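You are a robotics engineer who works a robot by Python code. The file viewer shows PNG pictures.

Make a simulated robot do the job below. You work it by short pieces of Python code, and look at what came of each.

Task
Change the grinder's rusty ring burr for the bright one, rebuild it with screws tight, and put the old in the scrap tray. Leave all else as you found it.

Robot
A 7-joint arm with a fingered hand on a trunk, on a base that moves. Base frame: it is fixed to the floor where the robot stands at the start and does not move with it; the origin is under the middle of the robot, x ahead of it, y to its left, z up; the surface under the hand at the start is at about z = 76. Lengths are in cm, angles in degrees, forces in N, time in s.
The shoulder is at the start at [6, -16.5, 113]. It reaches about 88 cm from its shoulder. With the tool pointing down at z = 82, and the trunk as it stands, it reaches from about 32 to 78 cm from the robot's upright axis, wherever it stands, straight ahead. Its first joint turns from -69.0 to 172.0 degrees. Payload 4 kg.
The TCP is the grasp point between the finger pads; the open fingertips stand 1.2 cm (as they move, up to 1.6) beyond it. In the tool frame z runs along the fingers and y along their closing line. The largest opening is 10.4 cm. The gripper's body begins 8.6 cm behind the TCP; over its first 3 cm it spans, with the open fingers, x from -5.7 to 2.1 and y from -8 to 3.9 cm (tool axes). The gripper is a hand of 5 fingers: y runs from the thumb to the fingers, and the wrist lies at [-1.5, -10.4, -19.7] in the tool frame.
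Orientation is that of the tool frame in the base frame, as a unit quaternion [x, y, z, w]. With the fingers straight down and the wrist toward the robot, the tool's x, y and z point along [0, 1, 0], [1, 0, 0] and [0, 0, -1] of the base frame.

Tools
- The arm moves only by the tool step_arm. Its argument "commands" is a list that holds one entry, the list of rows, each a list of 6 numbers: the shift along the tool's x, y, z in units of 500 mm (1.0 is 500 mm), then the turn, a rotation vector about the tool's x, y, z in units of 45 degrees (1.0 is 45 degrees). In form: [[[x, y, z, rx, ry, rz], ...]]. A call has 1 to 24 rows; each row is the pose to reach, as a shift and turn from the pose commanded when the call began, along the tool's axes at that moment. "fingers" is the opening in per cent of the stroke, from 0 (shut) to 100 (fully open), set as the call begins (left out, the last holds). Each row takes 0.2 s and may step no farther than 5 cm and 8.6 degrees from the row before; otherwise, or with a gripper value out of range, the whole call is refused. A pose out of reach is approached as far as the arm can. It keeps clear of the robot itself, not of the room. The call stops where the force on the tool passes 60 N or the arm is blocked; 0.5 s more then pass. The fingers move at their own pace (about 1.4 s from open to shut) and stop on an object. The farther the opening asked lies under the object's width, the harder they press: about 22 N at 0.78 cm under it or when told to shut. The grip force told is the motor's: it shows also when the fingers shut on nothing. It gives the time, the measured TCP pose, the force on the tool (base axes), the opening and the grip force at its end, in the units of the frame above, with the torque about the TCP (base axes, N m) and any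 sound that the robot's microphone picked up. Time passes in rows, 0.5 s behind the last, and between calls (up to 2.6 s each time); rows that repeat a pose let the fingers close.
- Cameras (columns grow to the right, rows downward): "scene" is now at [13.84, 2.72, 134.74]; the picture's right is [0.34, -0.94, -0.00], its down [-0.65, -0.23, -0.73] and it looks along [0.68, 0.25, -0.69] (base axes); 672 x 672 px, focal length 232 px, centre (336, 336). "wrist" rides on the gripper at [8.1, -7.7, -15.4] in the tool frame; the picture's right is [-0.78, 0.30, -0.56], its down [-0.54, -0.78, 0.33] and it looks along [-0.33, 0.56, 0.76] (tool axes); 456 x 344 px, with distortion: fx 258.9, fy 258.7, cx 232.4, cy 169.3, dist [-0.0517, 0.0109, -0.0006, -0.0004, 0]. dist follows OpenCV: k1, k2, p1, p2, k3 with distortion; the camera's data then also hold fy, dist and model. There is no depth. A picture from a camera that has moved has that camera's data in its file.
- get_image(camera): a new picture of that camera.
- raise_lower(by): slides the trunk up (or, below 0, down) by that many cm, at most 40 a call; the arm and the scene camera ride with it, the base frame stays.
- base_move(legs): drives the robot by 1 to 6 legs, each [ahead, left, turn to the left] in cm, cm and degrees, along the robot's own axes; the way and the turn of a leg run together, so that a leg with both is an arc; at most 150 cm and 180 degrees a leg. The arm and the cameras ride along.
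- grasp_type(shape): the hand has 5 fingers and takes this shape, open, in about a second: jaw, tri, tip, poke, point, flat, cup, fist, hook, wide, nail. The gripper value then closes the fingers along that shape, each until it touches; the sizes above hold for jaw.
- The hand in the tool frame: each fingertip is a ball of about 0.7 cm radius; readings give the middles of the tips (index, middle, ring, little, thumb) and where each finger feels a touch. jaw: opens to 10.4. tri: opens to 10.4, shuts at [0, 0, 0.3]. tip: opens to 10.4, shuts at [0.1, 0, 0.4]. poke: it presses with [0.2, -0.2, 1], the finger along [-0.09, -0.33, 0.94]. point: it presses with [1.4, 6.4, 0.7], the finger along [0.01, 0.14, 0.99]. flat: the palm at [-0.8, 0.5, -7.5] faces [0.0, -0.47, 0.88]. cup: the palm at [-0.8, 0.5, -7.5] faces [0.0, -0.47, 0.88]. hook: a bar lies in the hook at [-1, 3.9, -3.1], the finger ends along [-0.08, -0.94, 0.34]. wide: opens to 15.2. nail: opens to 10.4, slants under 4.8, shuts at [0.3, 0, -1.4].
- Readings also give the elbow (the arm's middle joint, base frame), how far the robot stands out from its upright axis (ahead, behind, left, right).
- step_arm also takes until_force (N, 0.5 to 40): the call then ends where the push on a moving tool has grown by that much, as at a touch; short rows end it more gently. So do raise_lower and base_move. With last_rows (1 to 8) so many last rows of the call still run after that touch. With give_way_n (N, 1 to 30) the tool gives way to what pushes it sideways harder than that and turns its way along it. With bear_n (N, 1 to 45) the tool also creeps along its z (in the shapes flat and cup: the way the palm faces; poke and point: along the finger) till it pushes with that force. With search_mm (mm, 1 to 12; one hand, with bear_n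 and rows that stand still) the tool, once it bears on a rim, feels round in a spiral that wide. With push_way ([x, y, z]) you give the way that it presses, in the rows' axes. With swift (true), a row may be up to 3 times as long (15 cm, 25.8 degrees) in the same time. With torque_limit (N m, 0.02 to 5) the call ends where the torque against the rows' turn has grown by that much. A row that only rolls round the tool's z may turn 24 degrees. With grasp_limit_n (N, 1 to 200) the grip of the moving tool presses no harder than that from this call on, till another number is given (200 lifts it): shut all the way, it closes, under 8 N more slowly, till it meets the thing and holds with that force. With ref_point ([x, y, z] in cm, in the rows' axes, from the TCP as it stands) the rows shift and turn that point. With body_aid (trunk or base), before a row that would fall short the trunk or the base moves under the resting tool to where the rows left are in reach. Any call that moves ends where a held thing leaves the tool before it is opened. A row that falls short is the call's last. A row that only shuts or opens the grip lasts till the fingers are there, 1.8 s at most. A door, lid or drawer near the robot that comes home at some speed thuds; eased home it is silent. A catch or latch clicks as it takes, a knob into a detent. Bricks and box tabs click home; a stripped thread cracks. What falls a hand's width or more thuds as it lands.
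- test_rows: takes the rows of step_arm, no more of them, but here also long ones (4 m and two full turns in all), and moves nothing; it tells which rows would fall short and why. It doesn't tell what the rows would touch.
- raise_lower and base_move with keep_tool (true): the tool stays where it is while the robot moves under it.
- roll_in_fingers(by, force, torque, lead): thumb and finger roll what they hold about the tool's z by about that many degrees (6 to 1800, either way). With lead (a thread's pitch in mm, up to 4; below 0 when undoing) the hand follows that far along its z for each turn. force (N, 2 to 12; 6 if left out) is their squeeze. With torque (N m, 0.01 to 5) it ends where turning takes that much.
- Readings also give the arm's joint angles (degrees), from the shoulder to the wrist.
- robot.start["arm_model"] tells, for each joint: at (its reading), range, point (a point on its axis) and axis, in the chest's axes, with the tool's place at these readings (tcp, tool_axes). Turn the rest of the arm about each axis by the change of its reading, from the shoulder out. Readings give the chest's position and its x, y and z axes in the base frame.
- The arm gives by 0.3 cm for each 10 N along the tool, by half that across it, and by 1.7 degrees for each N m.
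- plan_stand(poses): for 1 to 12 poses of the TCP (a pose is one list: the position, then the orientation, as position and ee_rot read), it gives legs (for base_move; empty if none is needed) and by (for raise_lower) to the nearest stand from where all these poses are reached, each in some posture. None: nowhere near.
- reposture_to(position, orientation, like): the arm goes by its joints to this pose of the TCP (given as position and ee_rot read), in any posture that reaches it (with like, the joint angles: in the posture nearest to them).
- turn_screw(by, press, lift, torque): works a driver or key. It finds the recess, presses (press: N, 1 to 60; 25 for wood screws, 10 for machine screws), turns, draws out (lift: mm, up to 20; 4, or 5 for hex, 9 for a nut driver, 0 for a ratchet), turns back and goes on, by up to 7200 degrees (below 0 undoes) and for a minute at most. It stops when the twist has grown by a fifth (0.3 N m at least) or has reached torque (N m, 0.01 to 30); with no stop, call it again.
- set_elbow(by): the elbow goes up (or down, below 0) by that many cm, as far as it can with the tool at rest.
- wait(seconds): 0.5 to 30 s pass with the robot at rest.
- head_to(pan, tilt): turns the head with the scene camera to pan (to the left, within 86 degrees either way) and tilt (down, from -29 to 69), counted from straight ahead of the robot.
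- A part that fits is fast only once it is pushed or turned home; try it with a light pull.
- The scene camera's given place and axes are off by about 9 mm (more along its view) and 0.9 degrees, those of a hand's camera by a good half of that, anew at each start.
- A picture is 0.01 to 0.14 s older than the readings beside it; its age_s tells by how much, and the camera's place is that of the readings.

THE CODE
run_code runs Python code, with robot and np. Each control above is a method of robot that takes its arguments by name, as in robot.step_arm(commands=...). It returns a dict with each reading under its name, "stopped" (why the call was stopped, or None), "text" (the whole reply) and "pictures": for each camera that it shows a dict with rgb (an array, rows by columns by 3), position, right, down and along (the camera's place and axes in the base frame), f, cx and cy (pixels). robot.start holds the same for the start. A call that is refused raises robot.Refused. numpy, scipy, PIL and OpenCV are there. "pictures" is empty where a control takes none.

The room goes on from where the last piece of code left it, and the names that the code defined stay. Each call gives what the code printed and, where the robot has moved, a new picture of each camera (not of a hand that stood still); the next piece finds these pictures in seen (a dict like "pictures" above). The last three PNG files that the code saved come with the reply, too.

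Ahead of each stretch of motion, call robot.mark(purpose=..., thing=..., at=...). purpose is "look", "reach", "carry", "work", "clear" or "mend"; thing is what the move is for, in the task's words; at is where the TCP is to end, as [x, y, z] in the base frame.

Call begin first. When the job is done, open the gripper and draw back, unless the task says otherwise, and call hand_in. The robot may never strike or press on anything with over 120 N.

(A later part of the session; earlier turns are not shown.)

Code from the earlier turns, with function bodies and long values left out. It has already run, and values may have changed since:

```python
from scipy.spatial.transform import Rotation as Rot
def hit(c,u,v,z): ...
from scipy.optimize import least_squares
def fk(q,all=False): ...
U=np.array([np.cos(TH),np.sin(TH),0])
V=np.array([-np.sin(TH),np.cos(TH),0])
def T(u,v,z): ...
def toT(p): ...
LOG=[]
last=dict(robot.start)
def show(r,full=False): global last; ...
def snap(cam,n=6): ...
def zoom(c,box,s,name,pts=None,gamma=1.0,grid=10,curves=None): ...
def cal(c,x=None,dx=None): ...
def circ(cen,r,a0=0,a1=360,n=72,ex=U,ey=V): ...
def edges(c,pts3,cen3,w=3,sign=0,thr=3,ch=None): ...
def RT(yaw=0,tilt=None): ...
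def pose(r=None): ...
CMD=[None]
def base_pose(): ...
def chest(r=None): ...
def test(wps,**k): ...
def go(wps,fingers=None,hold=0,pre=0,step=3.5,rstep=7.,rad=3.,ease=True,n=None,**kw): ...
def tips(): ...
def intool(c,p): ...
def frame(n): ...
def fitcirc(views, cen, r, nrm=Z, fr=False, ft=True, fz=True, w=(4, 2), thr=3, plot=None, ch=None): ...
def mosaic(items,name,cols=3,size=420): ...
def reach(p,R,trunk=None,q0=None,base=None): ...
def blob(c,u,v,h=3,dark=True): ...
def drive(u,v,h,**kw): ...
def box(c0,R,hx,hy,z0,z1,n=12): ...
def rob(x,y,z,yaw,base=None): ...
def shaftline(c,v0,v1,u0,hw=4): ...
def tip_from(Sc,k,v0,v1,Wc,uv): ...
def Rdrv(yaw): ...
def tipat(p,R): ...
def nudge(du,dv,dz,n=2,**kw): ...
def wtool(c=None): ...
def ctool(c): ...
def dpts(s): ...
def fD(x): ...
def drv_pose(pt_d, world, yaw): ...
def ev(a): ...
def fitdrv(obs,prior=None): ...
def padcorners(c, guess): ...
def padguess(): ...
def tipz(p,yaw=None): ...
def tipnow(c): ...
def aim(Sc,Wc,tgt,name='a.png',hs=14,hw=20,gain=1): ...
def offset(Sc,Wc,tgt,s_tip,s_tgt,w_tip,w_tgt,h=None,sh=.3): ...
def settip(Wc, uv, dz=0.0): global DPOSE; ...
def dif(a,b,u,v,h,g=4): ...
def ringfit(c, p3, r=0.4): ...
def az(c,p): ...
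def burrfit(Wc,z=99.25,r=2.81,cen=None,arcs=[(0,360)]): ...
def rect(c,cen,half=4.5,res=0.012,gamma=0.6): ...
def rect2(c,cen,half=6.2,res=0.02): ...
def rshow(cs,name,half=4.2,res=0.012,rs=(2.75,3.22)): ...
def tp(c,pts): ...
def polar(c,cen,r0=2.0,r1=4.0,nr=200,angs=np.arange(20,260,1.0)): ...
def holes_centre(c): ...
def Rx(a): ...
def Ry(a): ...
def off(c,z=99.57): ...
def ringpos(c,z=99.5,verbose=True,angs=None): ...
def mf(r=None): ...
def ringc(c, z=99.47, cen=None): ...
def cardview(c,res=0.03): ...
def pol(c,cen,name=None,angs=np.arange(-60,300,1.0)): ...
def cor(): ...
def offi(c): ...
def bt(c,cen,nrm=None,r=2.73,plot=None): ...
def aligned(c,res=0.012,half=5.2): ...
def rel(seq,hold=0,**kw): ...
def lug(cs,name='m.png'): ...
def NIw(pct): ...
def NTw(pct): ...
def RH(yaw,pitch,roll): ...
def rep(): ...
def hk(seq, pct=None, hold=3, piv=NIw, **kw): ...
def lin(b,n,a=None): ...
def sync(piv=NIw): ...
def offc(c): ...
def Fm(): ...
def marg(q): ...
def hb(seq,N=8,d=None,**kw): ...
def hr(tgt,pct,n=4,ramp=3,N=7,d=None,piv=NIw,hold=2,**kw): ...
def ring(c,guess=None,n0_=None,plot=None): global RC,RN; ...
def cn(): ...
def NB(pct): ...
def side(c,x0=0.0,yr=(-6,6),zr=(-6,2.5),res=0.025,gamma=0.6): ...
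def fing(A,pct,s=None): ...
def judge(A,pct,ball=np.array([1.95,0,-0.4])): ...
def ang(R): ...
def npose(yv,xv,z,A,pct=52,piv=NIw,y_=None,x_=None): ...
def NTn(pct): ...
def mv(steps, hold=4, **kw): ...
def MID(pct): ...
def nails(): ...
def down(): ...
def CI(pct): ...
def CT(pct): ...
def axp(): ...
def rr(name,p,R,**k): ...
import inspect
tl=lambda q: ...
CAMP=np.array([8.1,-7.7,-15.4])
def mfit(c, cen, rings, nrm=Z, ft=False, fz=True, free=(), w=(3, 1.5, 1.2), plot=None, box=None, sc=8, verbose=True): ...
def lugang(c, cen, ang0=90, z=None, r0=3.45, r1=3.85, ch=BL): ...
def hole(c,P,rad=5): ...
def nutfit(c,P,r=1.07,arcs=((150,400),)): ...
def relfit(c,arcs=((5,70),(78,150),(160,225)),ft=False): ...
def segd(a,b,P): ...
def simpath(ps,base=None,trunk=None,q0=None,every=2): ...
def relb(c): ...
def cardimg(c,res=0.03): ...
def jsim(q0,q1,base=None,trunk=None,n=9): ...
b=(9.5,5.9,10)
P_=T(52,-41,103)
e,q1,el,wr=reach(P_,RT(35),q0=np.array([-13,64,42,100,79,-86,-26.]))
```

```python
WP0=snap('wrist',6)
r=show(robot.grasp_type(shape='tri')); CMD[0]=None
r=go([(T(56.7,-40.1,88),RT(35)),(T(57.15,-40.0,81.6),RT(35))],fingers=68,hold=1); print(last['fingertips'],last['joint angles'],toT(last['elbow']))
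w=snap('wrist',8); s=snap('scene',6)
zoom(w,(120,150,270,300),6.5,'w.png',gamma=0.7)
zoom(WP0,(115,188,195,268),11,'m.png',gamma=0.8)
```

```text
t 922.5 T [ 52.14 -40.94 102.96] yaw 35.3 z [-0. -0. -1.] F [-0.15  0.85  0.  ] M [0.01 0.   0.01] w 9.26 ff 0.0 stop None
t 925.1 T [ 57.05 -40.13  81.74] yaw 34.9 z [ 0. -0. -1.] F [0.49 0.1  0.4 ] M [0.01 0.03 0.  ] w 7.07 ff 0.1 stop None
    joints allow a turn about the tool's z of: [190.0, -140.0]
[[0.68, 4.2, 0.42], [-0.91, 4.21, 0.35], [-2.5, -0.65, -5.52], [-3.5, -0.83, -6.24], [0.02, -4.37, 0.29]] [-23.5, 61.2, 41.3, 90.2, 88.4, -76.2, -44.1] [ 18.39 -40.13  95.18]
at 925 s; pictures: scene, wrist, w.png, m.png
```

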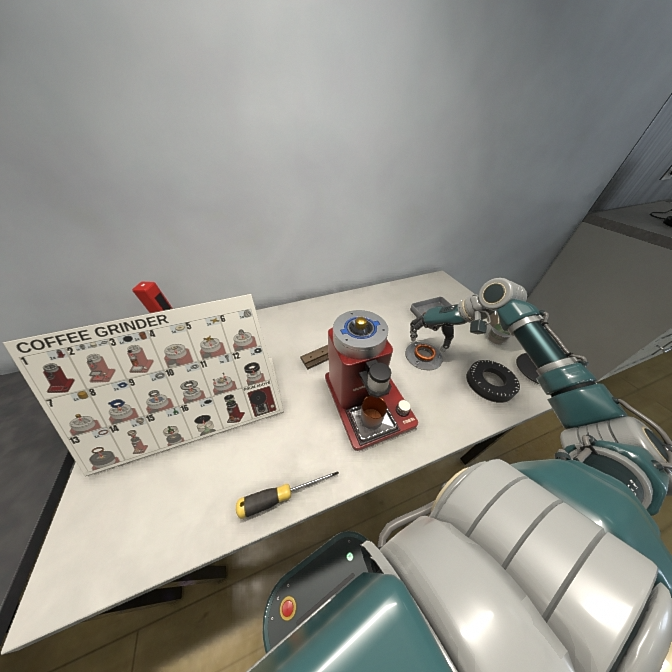

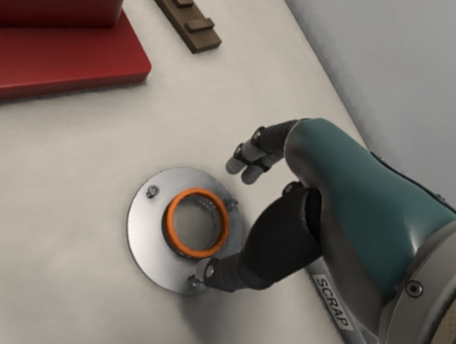

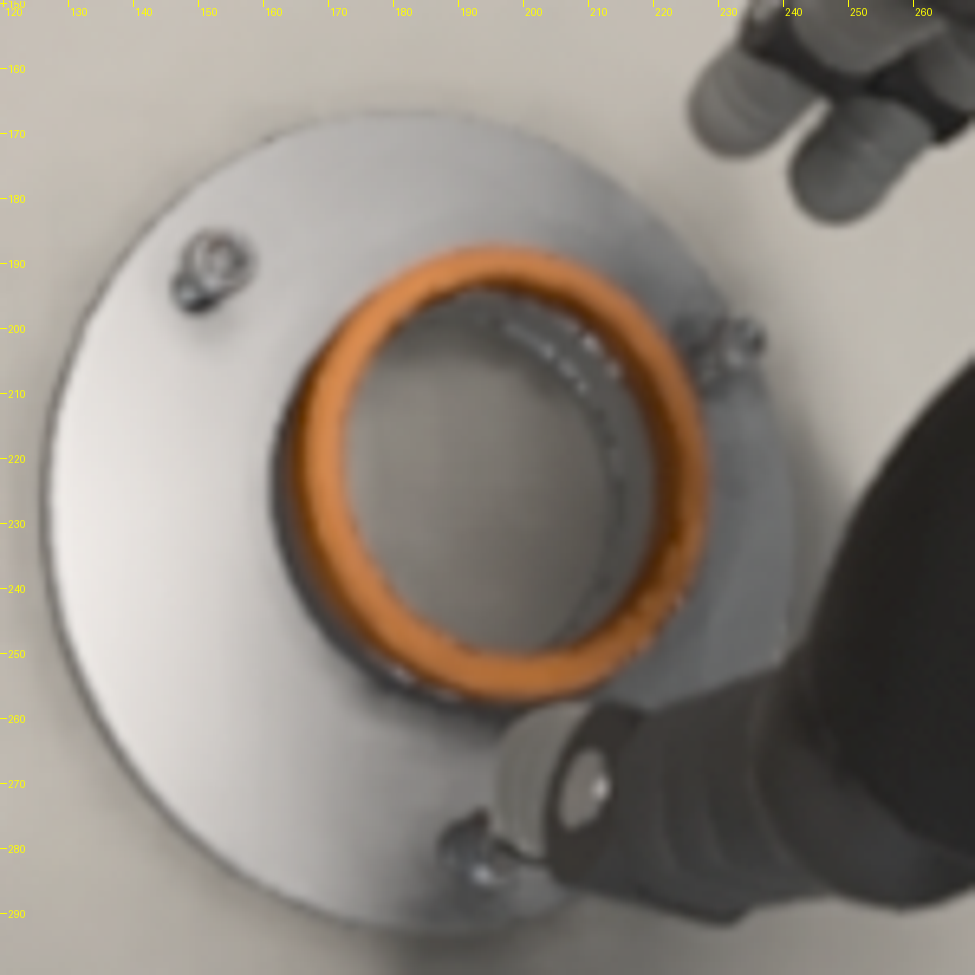

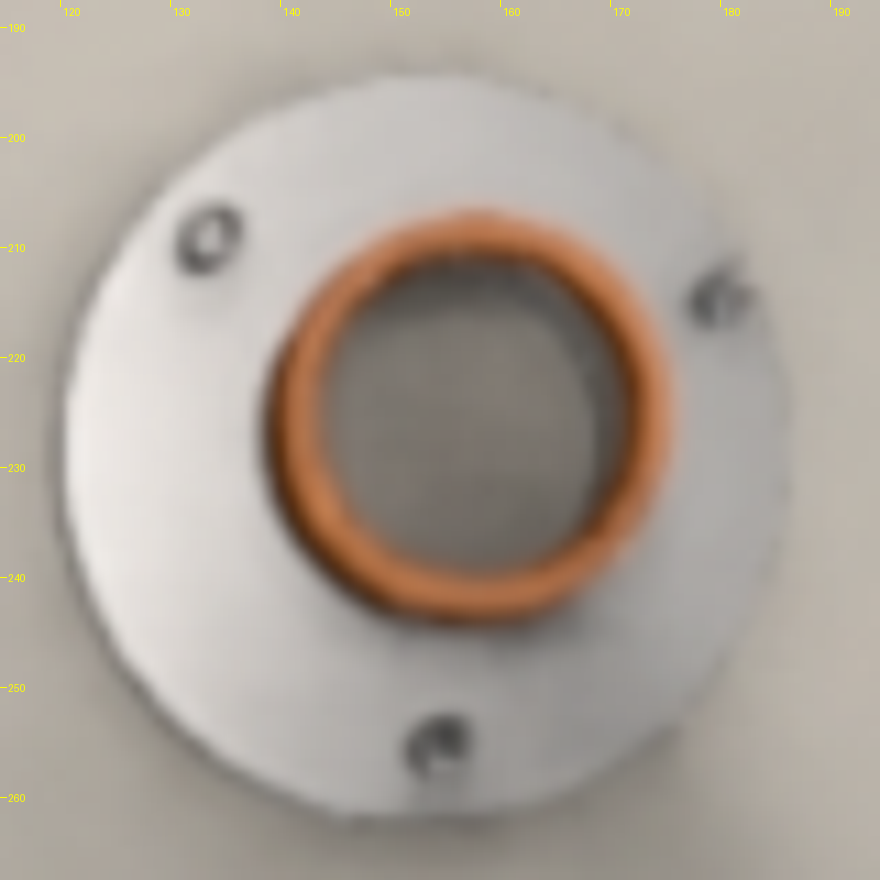

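```python
OR=[1,0,-1]
def platefit(c,cen,arcs,plot=None,box=None,garcs=((-30,215),),sc=6):
    pc_,_,rg_=mfit(c,cen,[[5.62,0,arcs,0,None]],w=(3,1.5,1.2),verbose=False)
    GK=[[2.93,0,[(-60,60)],-1,OR],[2.93,0,[(125,195)],-1,None],[2.42,0,[(120,250)],1,OR],[2.42,0,[(-50,80)],1,None],[2.93,-0.55,[(140,195)],-1,OR]]
    g_,n_,rg2=mfit(c,pc_+[0,0,1.9],GK,free=[(2,0),(3,0),(4,1)],w=(4,2,1.5),ft=True,plot=plot,box=box,sc=sc)
    _,_,rg3=mfit(c,pc_,[[5.62,0,arcs,0,None],[2.85,0,[(135,200)],1,None]],free=[(1,0)],w=(2,1.2),verbose=False)
    print('plate',toT(pc_),'gasket - plate',toT(g_-pc_),'boss r',round(rg3[1][0],2)); return pc_,g_
pn,gn=platefit(w,T(57.1,-40,76.3),[(10,110),(120,215)],'w.png',(120,150,270,300))
po,go_=platefit(LOG[92],T(53.05,-14.85,99.85),[(10,110),(120,215)],'m.png',(130,150,280,300))
p,R=pose(); pc=w['position']-w['R']@np.array([8.1,-7.7,-15.45]); print('tcp by reading',toT(p),'by camera',toT(pc),'commanded',toT(base_pose()[0]))
```

```text
centre [ 56.63 -39.77  78.12] tilt [0.6 0.1] rings [(2.93, 0.0), (2.93, 0.0), (2.48, 0.0), (2.5, 0.0), (2.93, -0.08)] n [40, 23, 43, 43, 18] res 0.10
plate [ 57.01 -39.78  75.76] gasket - plate [-0.38  0.01  2.36] boss r 2.88
centre [ 53.23 -14.93 101.87] tilt [0.9 0.2] rings [(2.93, 0.0), (2.93, 0.0), (2.42, 0.0), (2.47, 0.0), (2.93, -0.03)] n [40, 23, 43, 33, 18] res 0.09
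plate [ 53.19 -14.93  99.8 ] gasket - plate [ 0.03 -0.01  2.08] boss r 2.86
tcp by reading [ 57.05 -40.13  81.74] by camera [ 57.02 -40.12  81.7 ] commanded [ 57.15 -40.    81.6 ]
at 925 s; pictures: w.png, m.png
```

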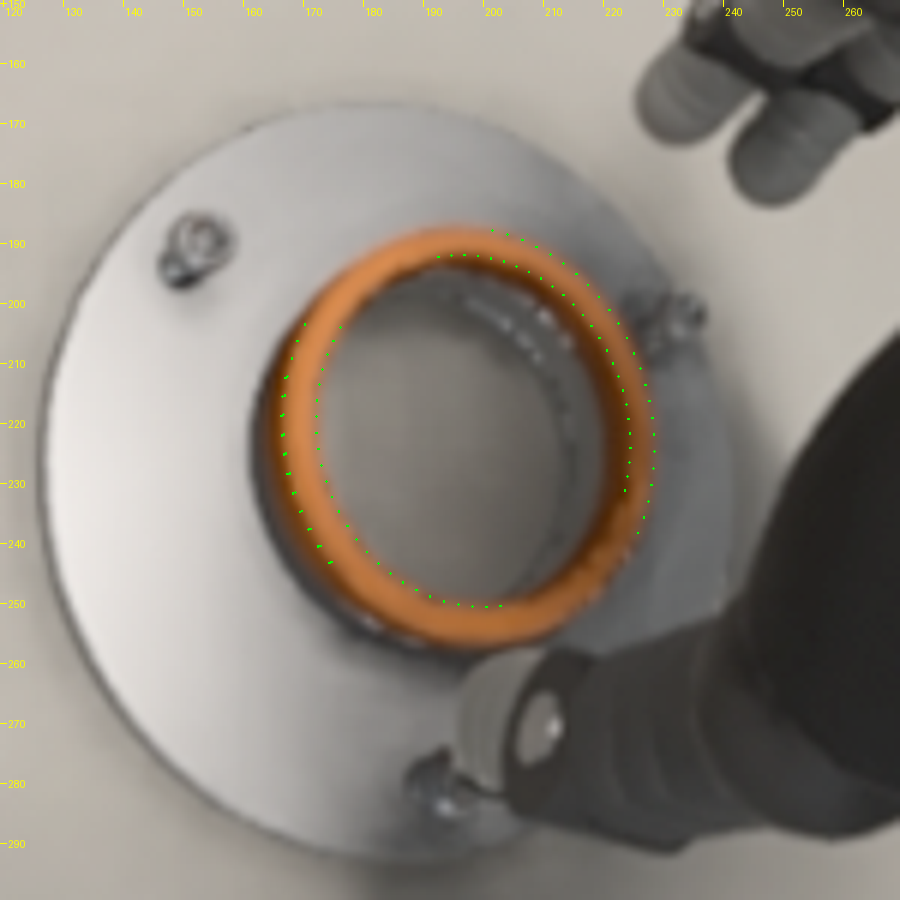

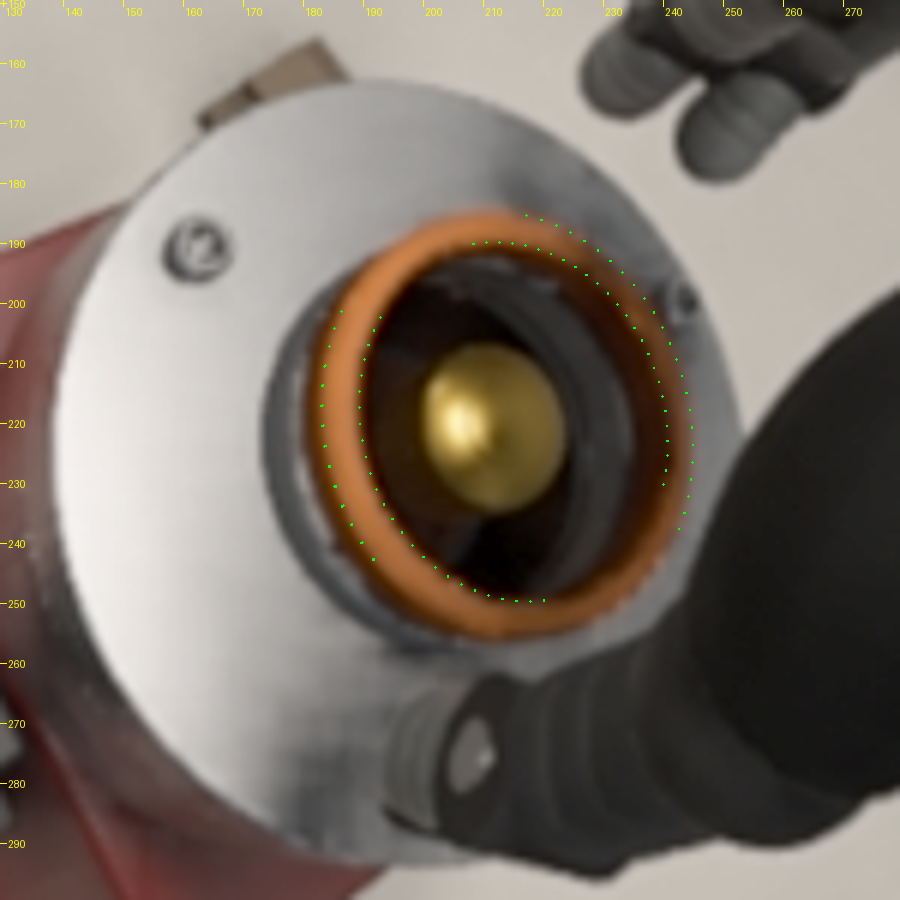

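```python
def pfit(c,cen,plot=None,box=None,fz=True):
    a,_,rg_=mfit(c,cen,[[5.62,0,[(95,215)],-1,None],[5.62,0,[(20,75),(-35,-12)],0,None],[2.86,0,[(135,215)],1,None]],w=(3,1.5,1.2),plot=plot,box=box,sc=6,fz=fz); pc=c['position']-c['R']@np.array([8.1,-7.7,-15.45]); print('   in tool',(c['R'].T@(a-pc)).round(2),'tcp',toT(pc),toT(c['tcp'])); return a
a=pfit(w,T(57.0,-39.9,76.3),'w.png',(120,150,270,300)); a=pfit(w,T(57.0,-39.9,76.3),fz=False)
for i in (92,93,95,99,101):
    c=LOG[i]; pfit(c,np.r_[c['tcp'][:2],{92:99.85,93:99.85,95:102.85,99:76.3,101:76.3}[i]],'m.png' if i==101 else None,(130,140,280,300))
pfit(WP0,T(57.0,-39.9,76.3),fz=False)
```

```text
centre [ 56.76 -39.92  76.14] tilt [-0. -0.] rings [(5.62, 0.0), (5.62, 0.0), (2.86, 0.0)] n [40, 22, 25] res 0.11
   in tool [ 0.32 -0.1   5.56] tcp [ 57.02 -40.12  81.7 ] [ 57.05 -40.13  81.74]
centre [ 56.71 -39.93  76.3 ] tilt [ 0. -0.] rings [(5.62, 0.0), (5.62, 0.0), (2.86, 0.0)] n [40, 22, 25] res 0.29
   in tool [ 0.34 -0.15  5.4 ] tcp [ 57.02 -40.12  81.7 ] [ 57.05 -40.13  81.74]
centre [ 53.2  -14.94  99.78] tilt [ 0. -0.] rings [(5.62, 0.0), (5.62, 0.0), (2.86, 0.0)] n [40, 21, 26] res 0.10
   in tool [-0.27  0.01  4.07] tcp [ 53.03 -14.74 103.85] [ 53.02 -14.73 103.84]
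centre [ 53.18 -14.9   99.77] tilt [-0. -0.] rings [(5.62, 0.0), (5.62, 0.0), (2.86, 0.0)] n [40, 12, 26] res 0.10
   in tool [0.12 0.01 1.36] tcp [ 53.24 -15.01 101.13] [ 53.3  -14.92 101.25]
centre [ 53.3  -14.82 102.57] tilt [0. 0.] rings [(5.62, 0.0), (5.62, 0.0), (2.86, 0.0)] n [40, 17, 26] res 0.10
   in tool [0.12 0.02 1.59] tcp [ 53.36 -14.94 104.16] [ 53.2  -14.96 104.26]
centre [ 57.27 -40.03  76.31] tilt [0. 0.] rings [(5.62, 0.0), (5.62, 0.0), (2.86, 0.0)] n [4, 10, 26] res 0.21
   in tool [-0.02  0.35  1.26] tcp [ 56.98 -40.22  77.56] [ 57.18 -40.03  77.7 ]
centre [ 57.23 -39.81  75.8 ] tilt [-0.  0.] rings [(5.62, 0.0), (5.62, 0.0), (2.86, 0.0)] n [10, 15, 9] res 0.14
   in tool [0.15 0.29 1.79] tcp [ 57.08 -40.1   77.59] [ 57.19 -39.98  77.66]
centre [ 56.63 -40.14  76.3 ] tilt [0. 0.] rings [(5.62, 0.0), (5.62, 0.0), (2.86, 0.0)] n [40, 19, 26] res 0.20
   in tool [-1.9   4.35 26.65] tcp [ 52.02 -41.06 102.96] [ 52.15 -40.93 102.95]
at 925 s; pictures: w.png, m.png
```

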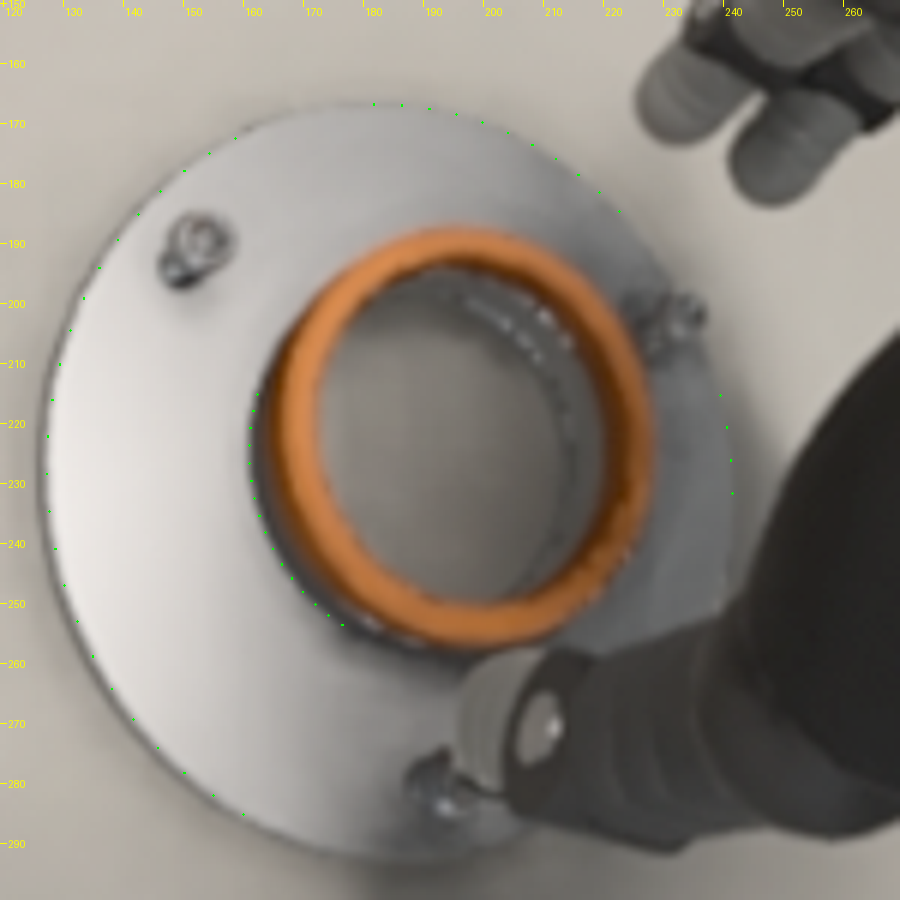

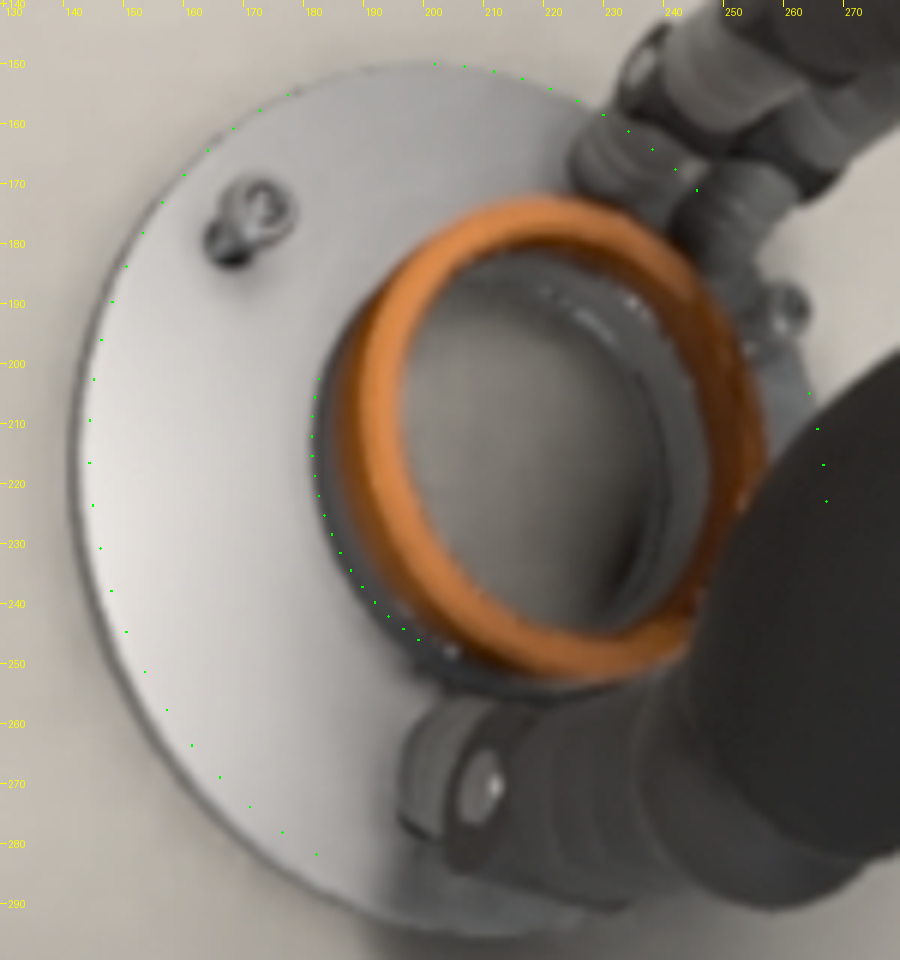

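```python
p0,R0=base_pose(); pg=T(56.95,-39.89,77.42)
r=go([(pg+[0,0,0.5],R0)],n=5,fingers=65)
r=go([(pg,R0)],n=3,ease=False,hold=2,until_force=3); print(Fm(),last['fingertips'])
w=snap('wrist',6); pfit(w,pose()[0]-[0,0,1.3],'w.png',(130,140,280,300))
```

```text
t 926.4 T [ 56.68 -39.92  77.96] yaw 34.9 z [ 0.  0. -1.] F [-1.09  0.74 -0.2 ] M [ 0.02  0.01 -0.01] w 6.81 ff 0.1 stop None
    joints allow a turn about the tool's z of: [190.0, -130.0]
t 927.8 T [ 56.8  -39.94  77.66] yaw 34.9 z [ 0.  0. -1.] F [-0.23  0.22  2.6 ] M [ 0.04 -0.1   0.02] w 6.81 ff 0.1 stop stopped in row 4: the force on the tool changed by as much as was asked; the commanded pose now lies on the row's line, as far along as the tool got
    touch: [-, [-1.21, 4.04, 1.25], -, -, -]
    joints allow a turn about the tool's z of: [130.0, -130.0]
    stopped in row 4: the force on the tool changed by as much as was asked; the commanded pose now lies on the row's line, as far along as the tool got
[0.22 0.23 2.6 ] [[0.87, 4.01, 0.45], [-0.89, 4.11, 0.42], [-2.53, -0.64, -5.52], [-3.71, -0.77, -6.18], [0.01, -4.25, 0.27]]
centre [ 56.82 -39.92  76.29] tilt [-0. -0.] rings [(5.62, 0.0), (5.62, 0.0), (2.86, 0.0)] n [40, 15, 24] res 0.10
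   in tool [ 0.08 -0.06  1.46] tcp [ 56.91 -39.95  77.75] [ 56.8  -39.94  77.66]
at 928 s; pictures: scene, wrist, w.png
```

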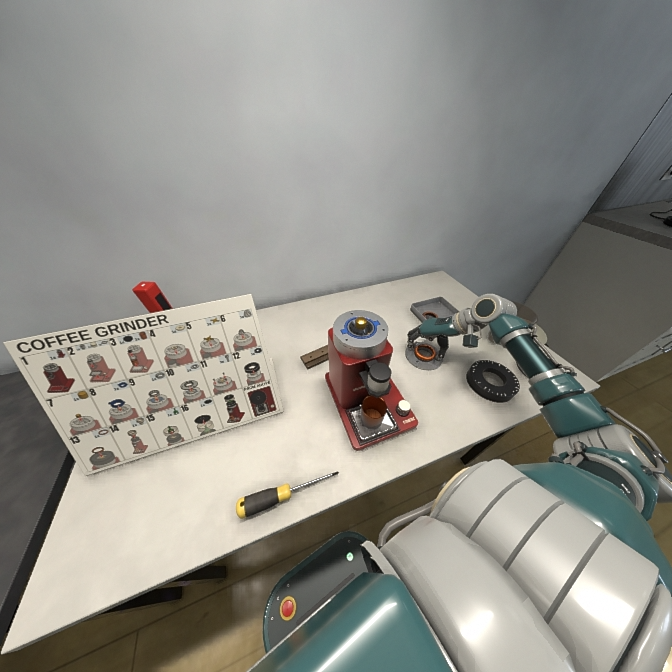

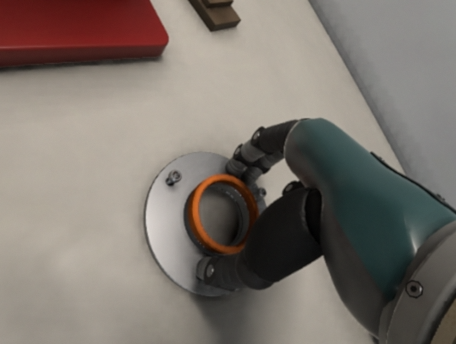

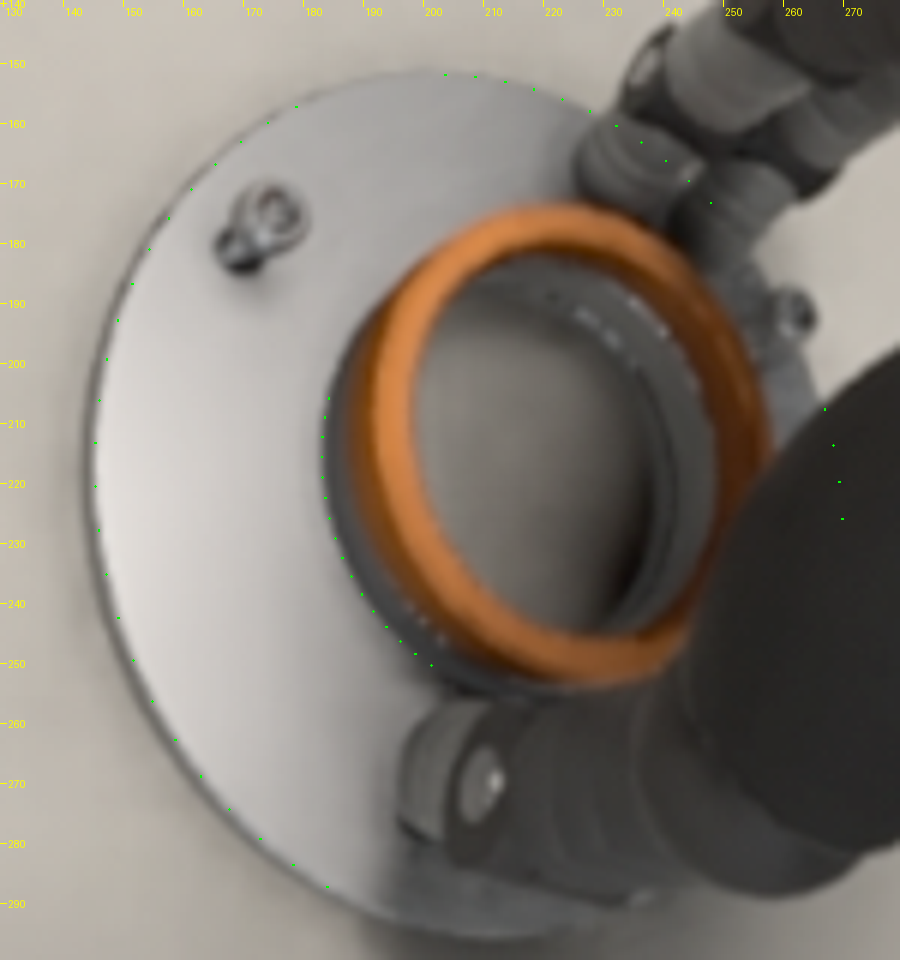

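```python
p,R=pose(); CMD[0]=None
r=go([(p+[0,0,0.03],R)],n=1,ease=False,hold=5,fingers=40,grasp_limit_n=10); print(Fm(),last['fingertips'])
w=snap('wrist',6); pfit(w,pose()[0]-[0,0,1.4],'w.png',(130,140,280,300))
```

```text
t 929.3 T [ 56.79 -39.82  77.69] yaw 34.9 z [ 0.  0. -1.] F [ 0.3   0.41 -0.5 ] M [ 0.05 -0.07  0.03] w 4.91 ff 9.6 stop None
    mean force: [0.35, -0.26, 1.15]
    touch: [[0.84, 2.54, 0.4], [-0.83, 2.48, 0.54], -, -, [0.14, -3.03, 0.3]]
    joints allow a turn about the tool's z of: [130.0, -130.0]
[-0.38 -0.21  1.15] [[0.96, 2.96, 0.36], [-0.9, 3.03, 0.35], [-2.56, -0.86, -6.15], [-3.61, -0.83, -6.74], [-0.04, -3.61, 0.27]]
centre [ 56.77 -39.9   76.19] tilt [-0. -0.] rings [(5.62, 0.0), (5.62, 0.0), (2.86, 0.0)] n [40, 11, 23] res 0.10
   in tool [ 0.05 -0.08  1.41] tcp [ 56.87 -39.9   77.6 ] [ 56.79 -39.82  77.69]
at 929 s; pictures: scene, wrist, w.png
```

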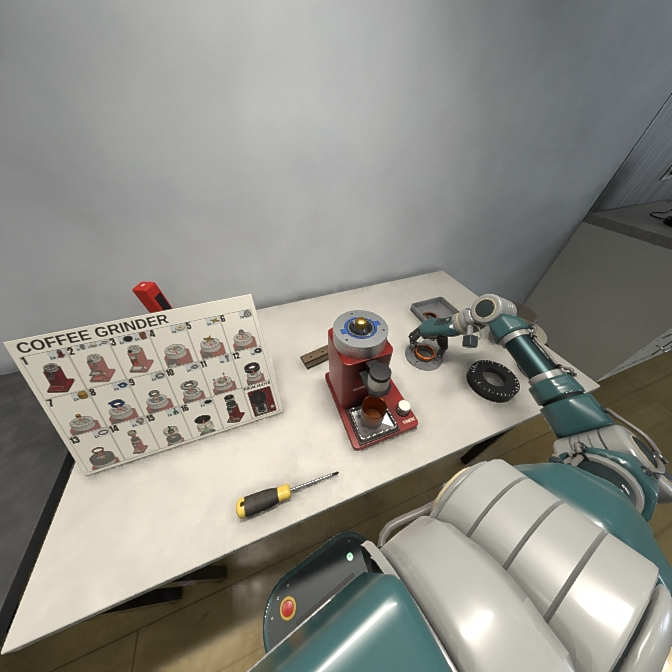

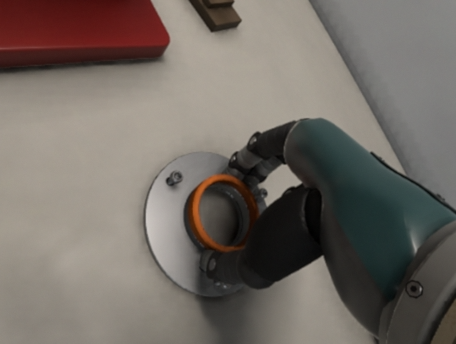

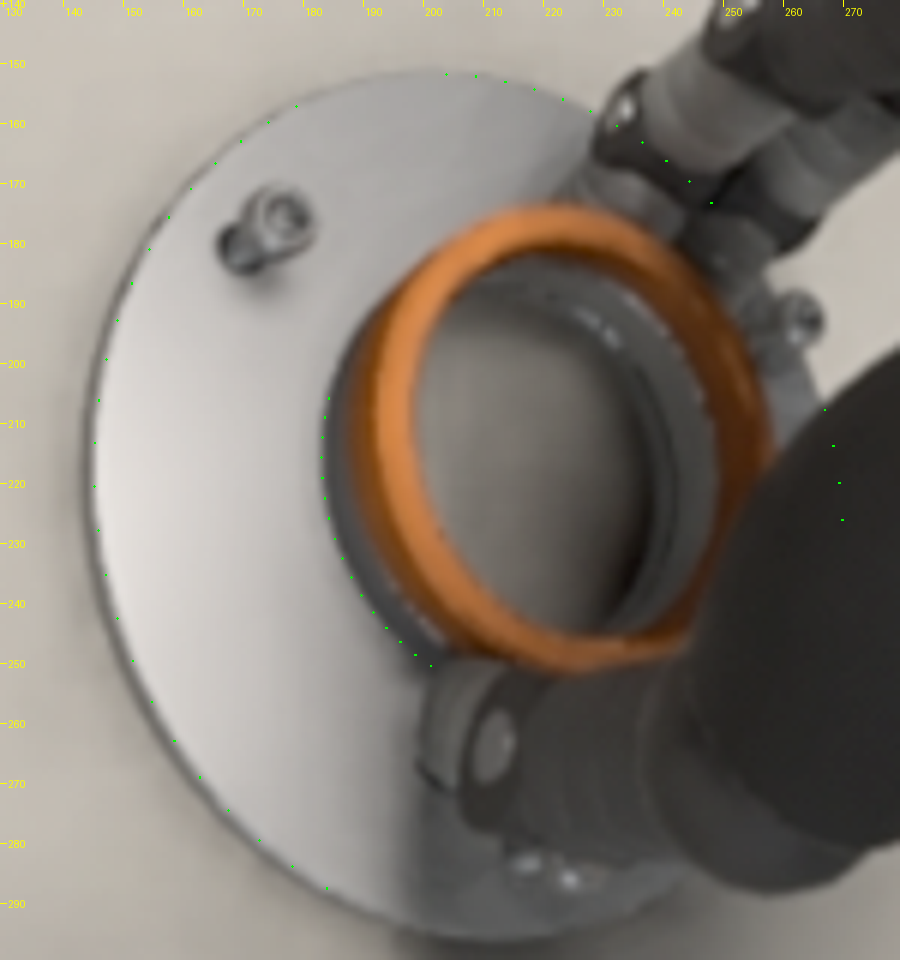

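```python
WG2=w; p,R=base_pose()
robot.mark(purpose='carry',thing='top plate with its screws onto the grinder',at=[float(x) for x in T(53.1,-14.85,101.2)])
r=go([(p+[0,0,3.0],R)],n=7,hold=3); print(Fm(),last['fingertips'])
w=snap('wrist',6); pfit(w,pose()[0]-[0,0,1.4],'w.png',(130,140,280,300))
```

```text
t 931.4 T [ 56.86 -39.91  80.61] yaw 34.9 z [ 0.  0. -1.] F [-0.14  0.18 -0.8 ] M [-0.01  0.    0.04] w 4.93 ff 10.1 stop None
    mean force: [0.28, 0.47, -1.51]
    touch: [[0.86, 2.62, 0.38], [-0.83, 2.47, 0.36], -, -, [0.24, -3.12, 0.3]]
    joints allow a turn about the tool's z of: [190.0, -140.0]
[ 0.31 -0.45 -1.51] [[0.96, 2.96, 0.36], [-0.9, 3.03, 0.35], [-2.49, -0.41, -6.44], [-3.71, -0.49, -6.92], [0.13, -3.56, 0.33]]
centre [ 56.55 -39.9   79.39] tilt [-0. -0.] rings [(5.62, 0.0), (5.62, 0.0), (2.86, 0.0)] n [31, 12, 21] res 0.20
   in tool [ 0.14 -0.22  1.24] tcp [ 56.81 -39.89  80.62] [ 56.86 -39.91  80.61]
at 931 s; pictures: scene, wrist, w.png
```

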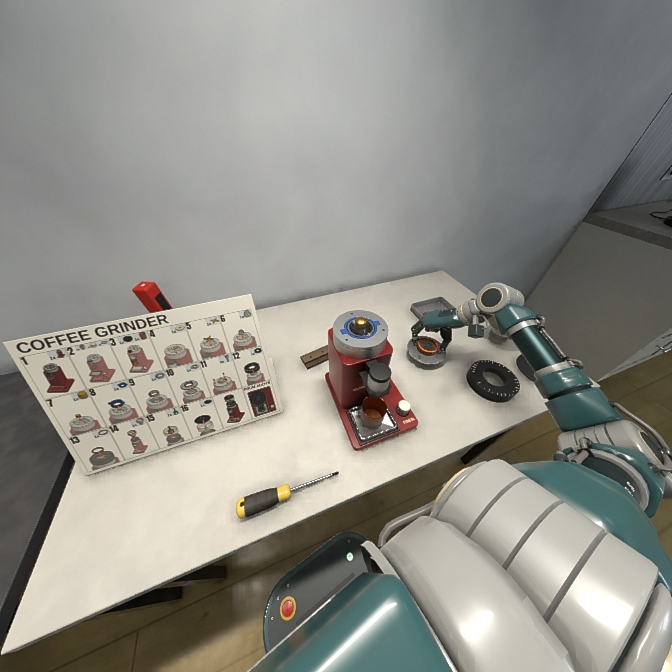

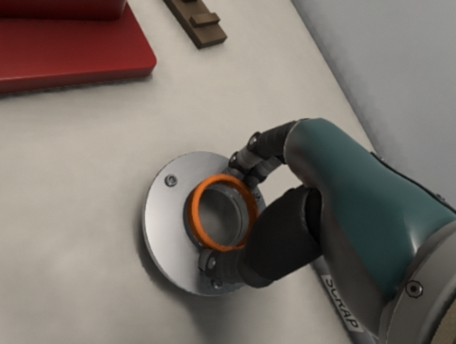

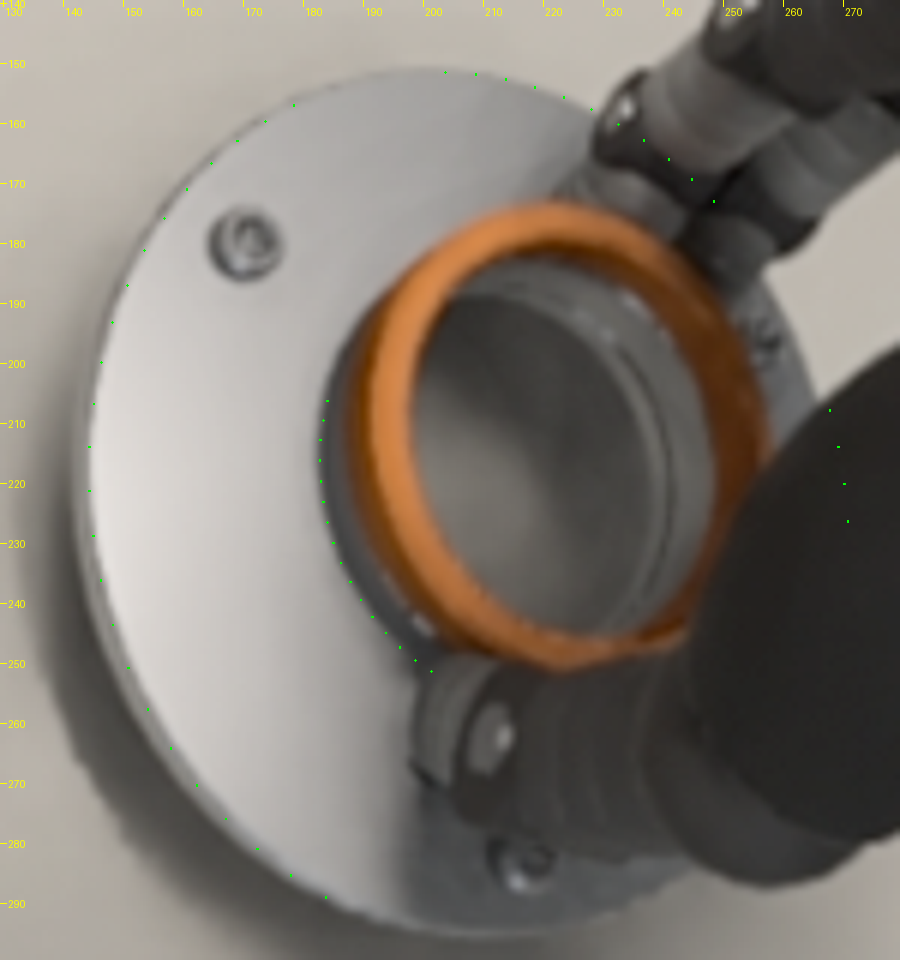

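```python
p,R=base_pose()
W_=[(T(56.5,-37,100),RT(35)),(T(55,-29,106.3),RT(35)),(T(53.6,-17.5,106.3),RT(35)),(T(53.2,-14.88,105.0),RT(35))]
test(W_,step=3)
r=go(W_,step=3,hold=3); print(Fm(),last['fingertips'],last['joint angles'],toT(last['elbow']))
w=snap('wrist',8); s=snap('scene',6)
a=pfit(w,pose()[0]-[0,0,1.4],'w.png',(110,140,280,310))
zoom(s,(325,275,400,355),11,'s.png',gamma=0.8)
```

```text
17 every row is in reach
fingertips at the last pose, as now bent (base frame): [[55.2, 12.3, 104.6], [56.7, 11.4, 104.6], [56.5, 7.7, 111.5], [57.5, 7.0, 112.0], [52.6, 6.2, 104.7]]
t 935.5 T [ 53.35 -15.   104.88] yaw 34.9 z [ 0. -0. -1.] F [ 0.59 -0.17 -1.8 ] M [-0.01 -0.    0.01] w 4.83 ff 10.1 stop None
    mean force: [0.19, -0.23, -1.19]
    touch: [[0.86, 2.59, 0.4], [-0.91, 2.52, 0.39], -, -, [0.25, -3.11, 0.25]]
    joints allow a turn about the tool's z of: [160.0, -180.0]
[-0.29 -0.07 -1.19] [[0.96, 2.96, 0.36], [-0.9, 3.03, 0.35], [-2.49, -0.41, -6.44], [-3.71, -0.49, -6.92], [0.07, -3.62, 0.32]] [-16.4, 90.2, 47.3, 125.7, 100.1, -78.6, 13.9] [ 25.39 -42.56 110.86]
centre [ 53.26 -14.92 103.36] tilt [-0. -0.] rings [(5.62, 0.0), (5.62, 0.0), (2.86, 0.0)] n [40, 11, 25] res 0.10
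   in tool [ 0.13 -0.02  1.52] tcp [ 53.36 -15.01 104.88] [ 53.35 -15.   104.88]
at 936 s; pictures: scene, wrist, w.png, s.png
```

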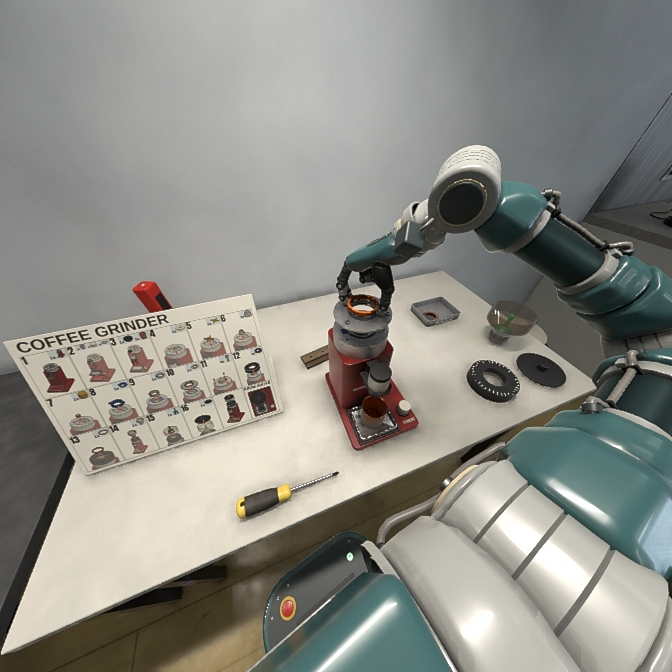

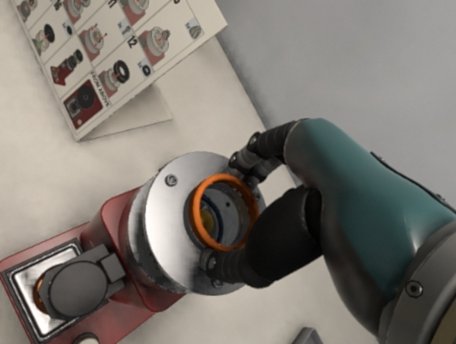

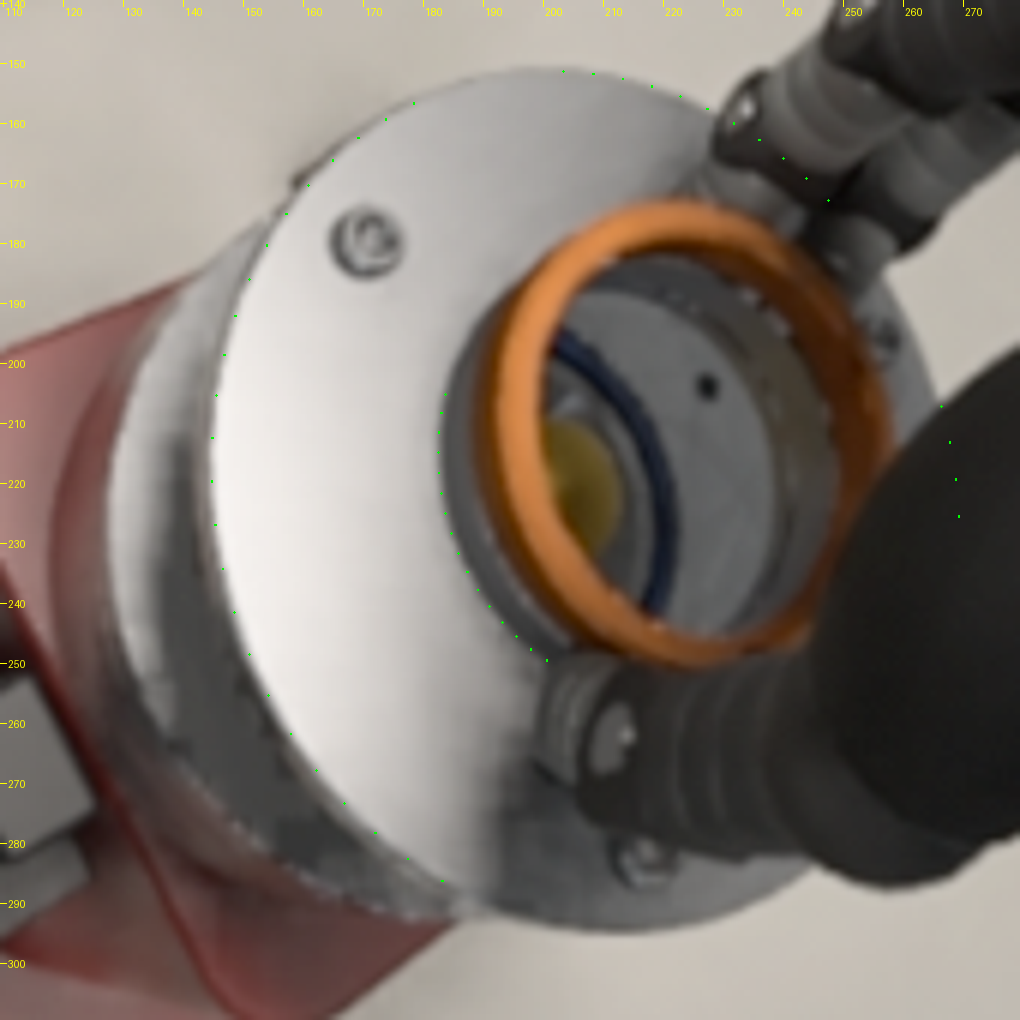

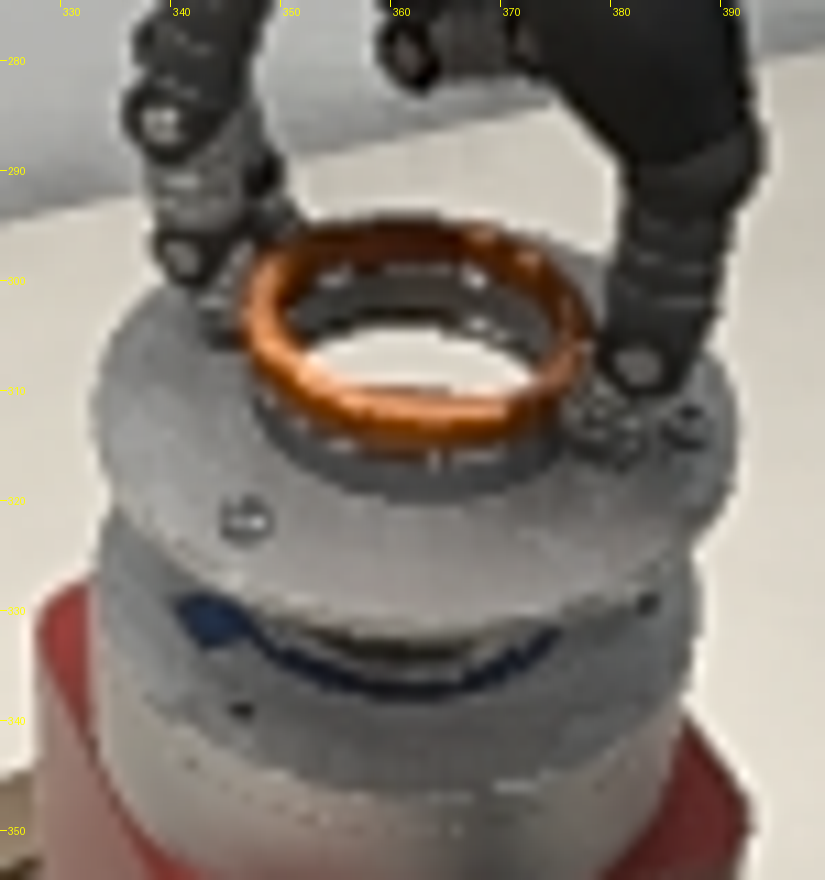

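```python
def ring_c(c,P,r=0.42):
    # centre of a screw head by its dark outline
    cc=cal(c); d=P-cc['position']; d/=np.linalg.norm(d); ex=np.cross(d,cc['down']); ex/=np.linalg.norm(ex); ey=np.cross(d,ex)
    for ww in (2.5,1.5):
        uv=edges(c,circ(P,r,0,360,40,ex,ey),P,w=ww,sign=1,thr=3); 
        A=np.c_[2*uv,np.ones(len(uv))]; x0=np.linalg.lstsq(A,(uv**2).sum(1),rcond=None)[0]
        x=least_squares(lambda x:np.linalg.norm(uv-x[:2],axis=1)-x[2],[*x0[:2],5],loss='cauchy',f_scale=.4).x
        P=hit(cc,x[0],x[1],P[2])
    return P,x
HF=[[5.6,0,[(125,230)],0,None],[3.27,0,[(-25,35)],1,None],[2.85,0,[(-25,35)],-1,None]]
hc,_,rg_=mfit(w,T(53.1,-14.85,99.5),HF,free=[(1,0),(2,0)],w=(3,1.5,1.2),plot='w.png',box=(110,140,280,310),sc=6)
hb=hit(cal(w),*hole(w,hc+T(4.6,-0.04,0),rad=4),hc[2]); print('hole B',toT(hb-hc))
PF=[[5.62,0,[(95,215)],-1,None],[5.62,0,[(45,80),(-15,5),(232,258)],0,None],[2.86,0,[(135,205)],1,None]]
pl,npl,_=mfit(w,a,PF,ft=True,w=(2,1.2)); pl0,_,_=mfit(w,a,PF,ft=False,w=(2,1.2)); print('plate - housing',toT(pl-hc),toT(pl0-hc))
for c,ctr,dz in ((w,pl0,0.2),(LOG[93],None,0.5),(LOG[92],None,0.5),(LOG[95],None,0.2),(LOG[97],None,0.2)):
    if ctr is None: ctr=mfit(c,np.r_[c['tcp'][:2],{329:0}.get(0,c['tcp'][2]-1.45) if c is not LOG[92] else 99.8],PF,w=(4,2,1.2),verbose=False)[0]
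    out=[]
    for an in (119.6,-120.4):
        P_,x=ring_c(c,ctr+4.61*ev(an)+[0,0,dz]); d=P_-ctr; out.append((round(float(np.hypot(d@U,d@V)),2),round(float(np.degrees(np.arctan2(d@V,d@U))),1),x.round(1).tolist()))
    print(c['rd']['clock'],toT(ctr),out)
```

```text
centre [ 52.98 -14.87  99.77] tilt [0. 0.] rings [(5.6, 0.0), (3.19, 0.0), (2.66, 0.0)] n [29, 20, 20] res 0.09
hole B [4.48 0.04 0.  ]
centre [ 53.2  -14.94 103.46] tilt [ 0.7 -0.2] rings [(5.62, 0.0), (5.62, 0.0), (2.86, 0.0)] n [39, 24, 23] res 0.12
centre [ 53.26 -14.93 103.36] tilt [ 0. -0.] rings [(5.62, 0.0), (5.62, 0.0), (2.86, 0.0)] n [40, 22, 23] res 0.12
plate - housing [ 0.22 -0.07  3.68] [ 0.28 -0.06  3.58]
935.5 [ 53.26 -14.93 103.36] [(4.65, 117.5, [170.5, 180.2, 6.1]), (4.68, -120.7, [219.5, 280.3, 5.2])]
354.5 [ 53.16 -14.9   99.81] [(4.67, 119.7, [170.2, 179.3, 6.5]), (4.65, -120.8, [222.0, 279.0, 4.2])]
351.8 [ 53.19 -14.94  99.8 ] [(4.66, 119.8, [162.1, 191.5, 5.6]), (4.73, -121.9, [206.8, 281.8, 5.7])]
356.8 [ 53.31 -14.82 102.56] [(4.68, 119.9, [167.7, 181.2, 6.0]), (4.74, -120.7, [218.4, 279.9, 6.0])]
363.0 [ 56.96 -39.9   79.54] [(4.68, 119.8, [167.6, 181.0, 6.0]), (4.7, -120.7, [218.1, 279.4, 5.9])]
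at 936 s; pictures: w.png
```

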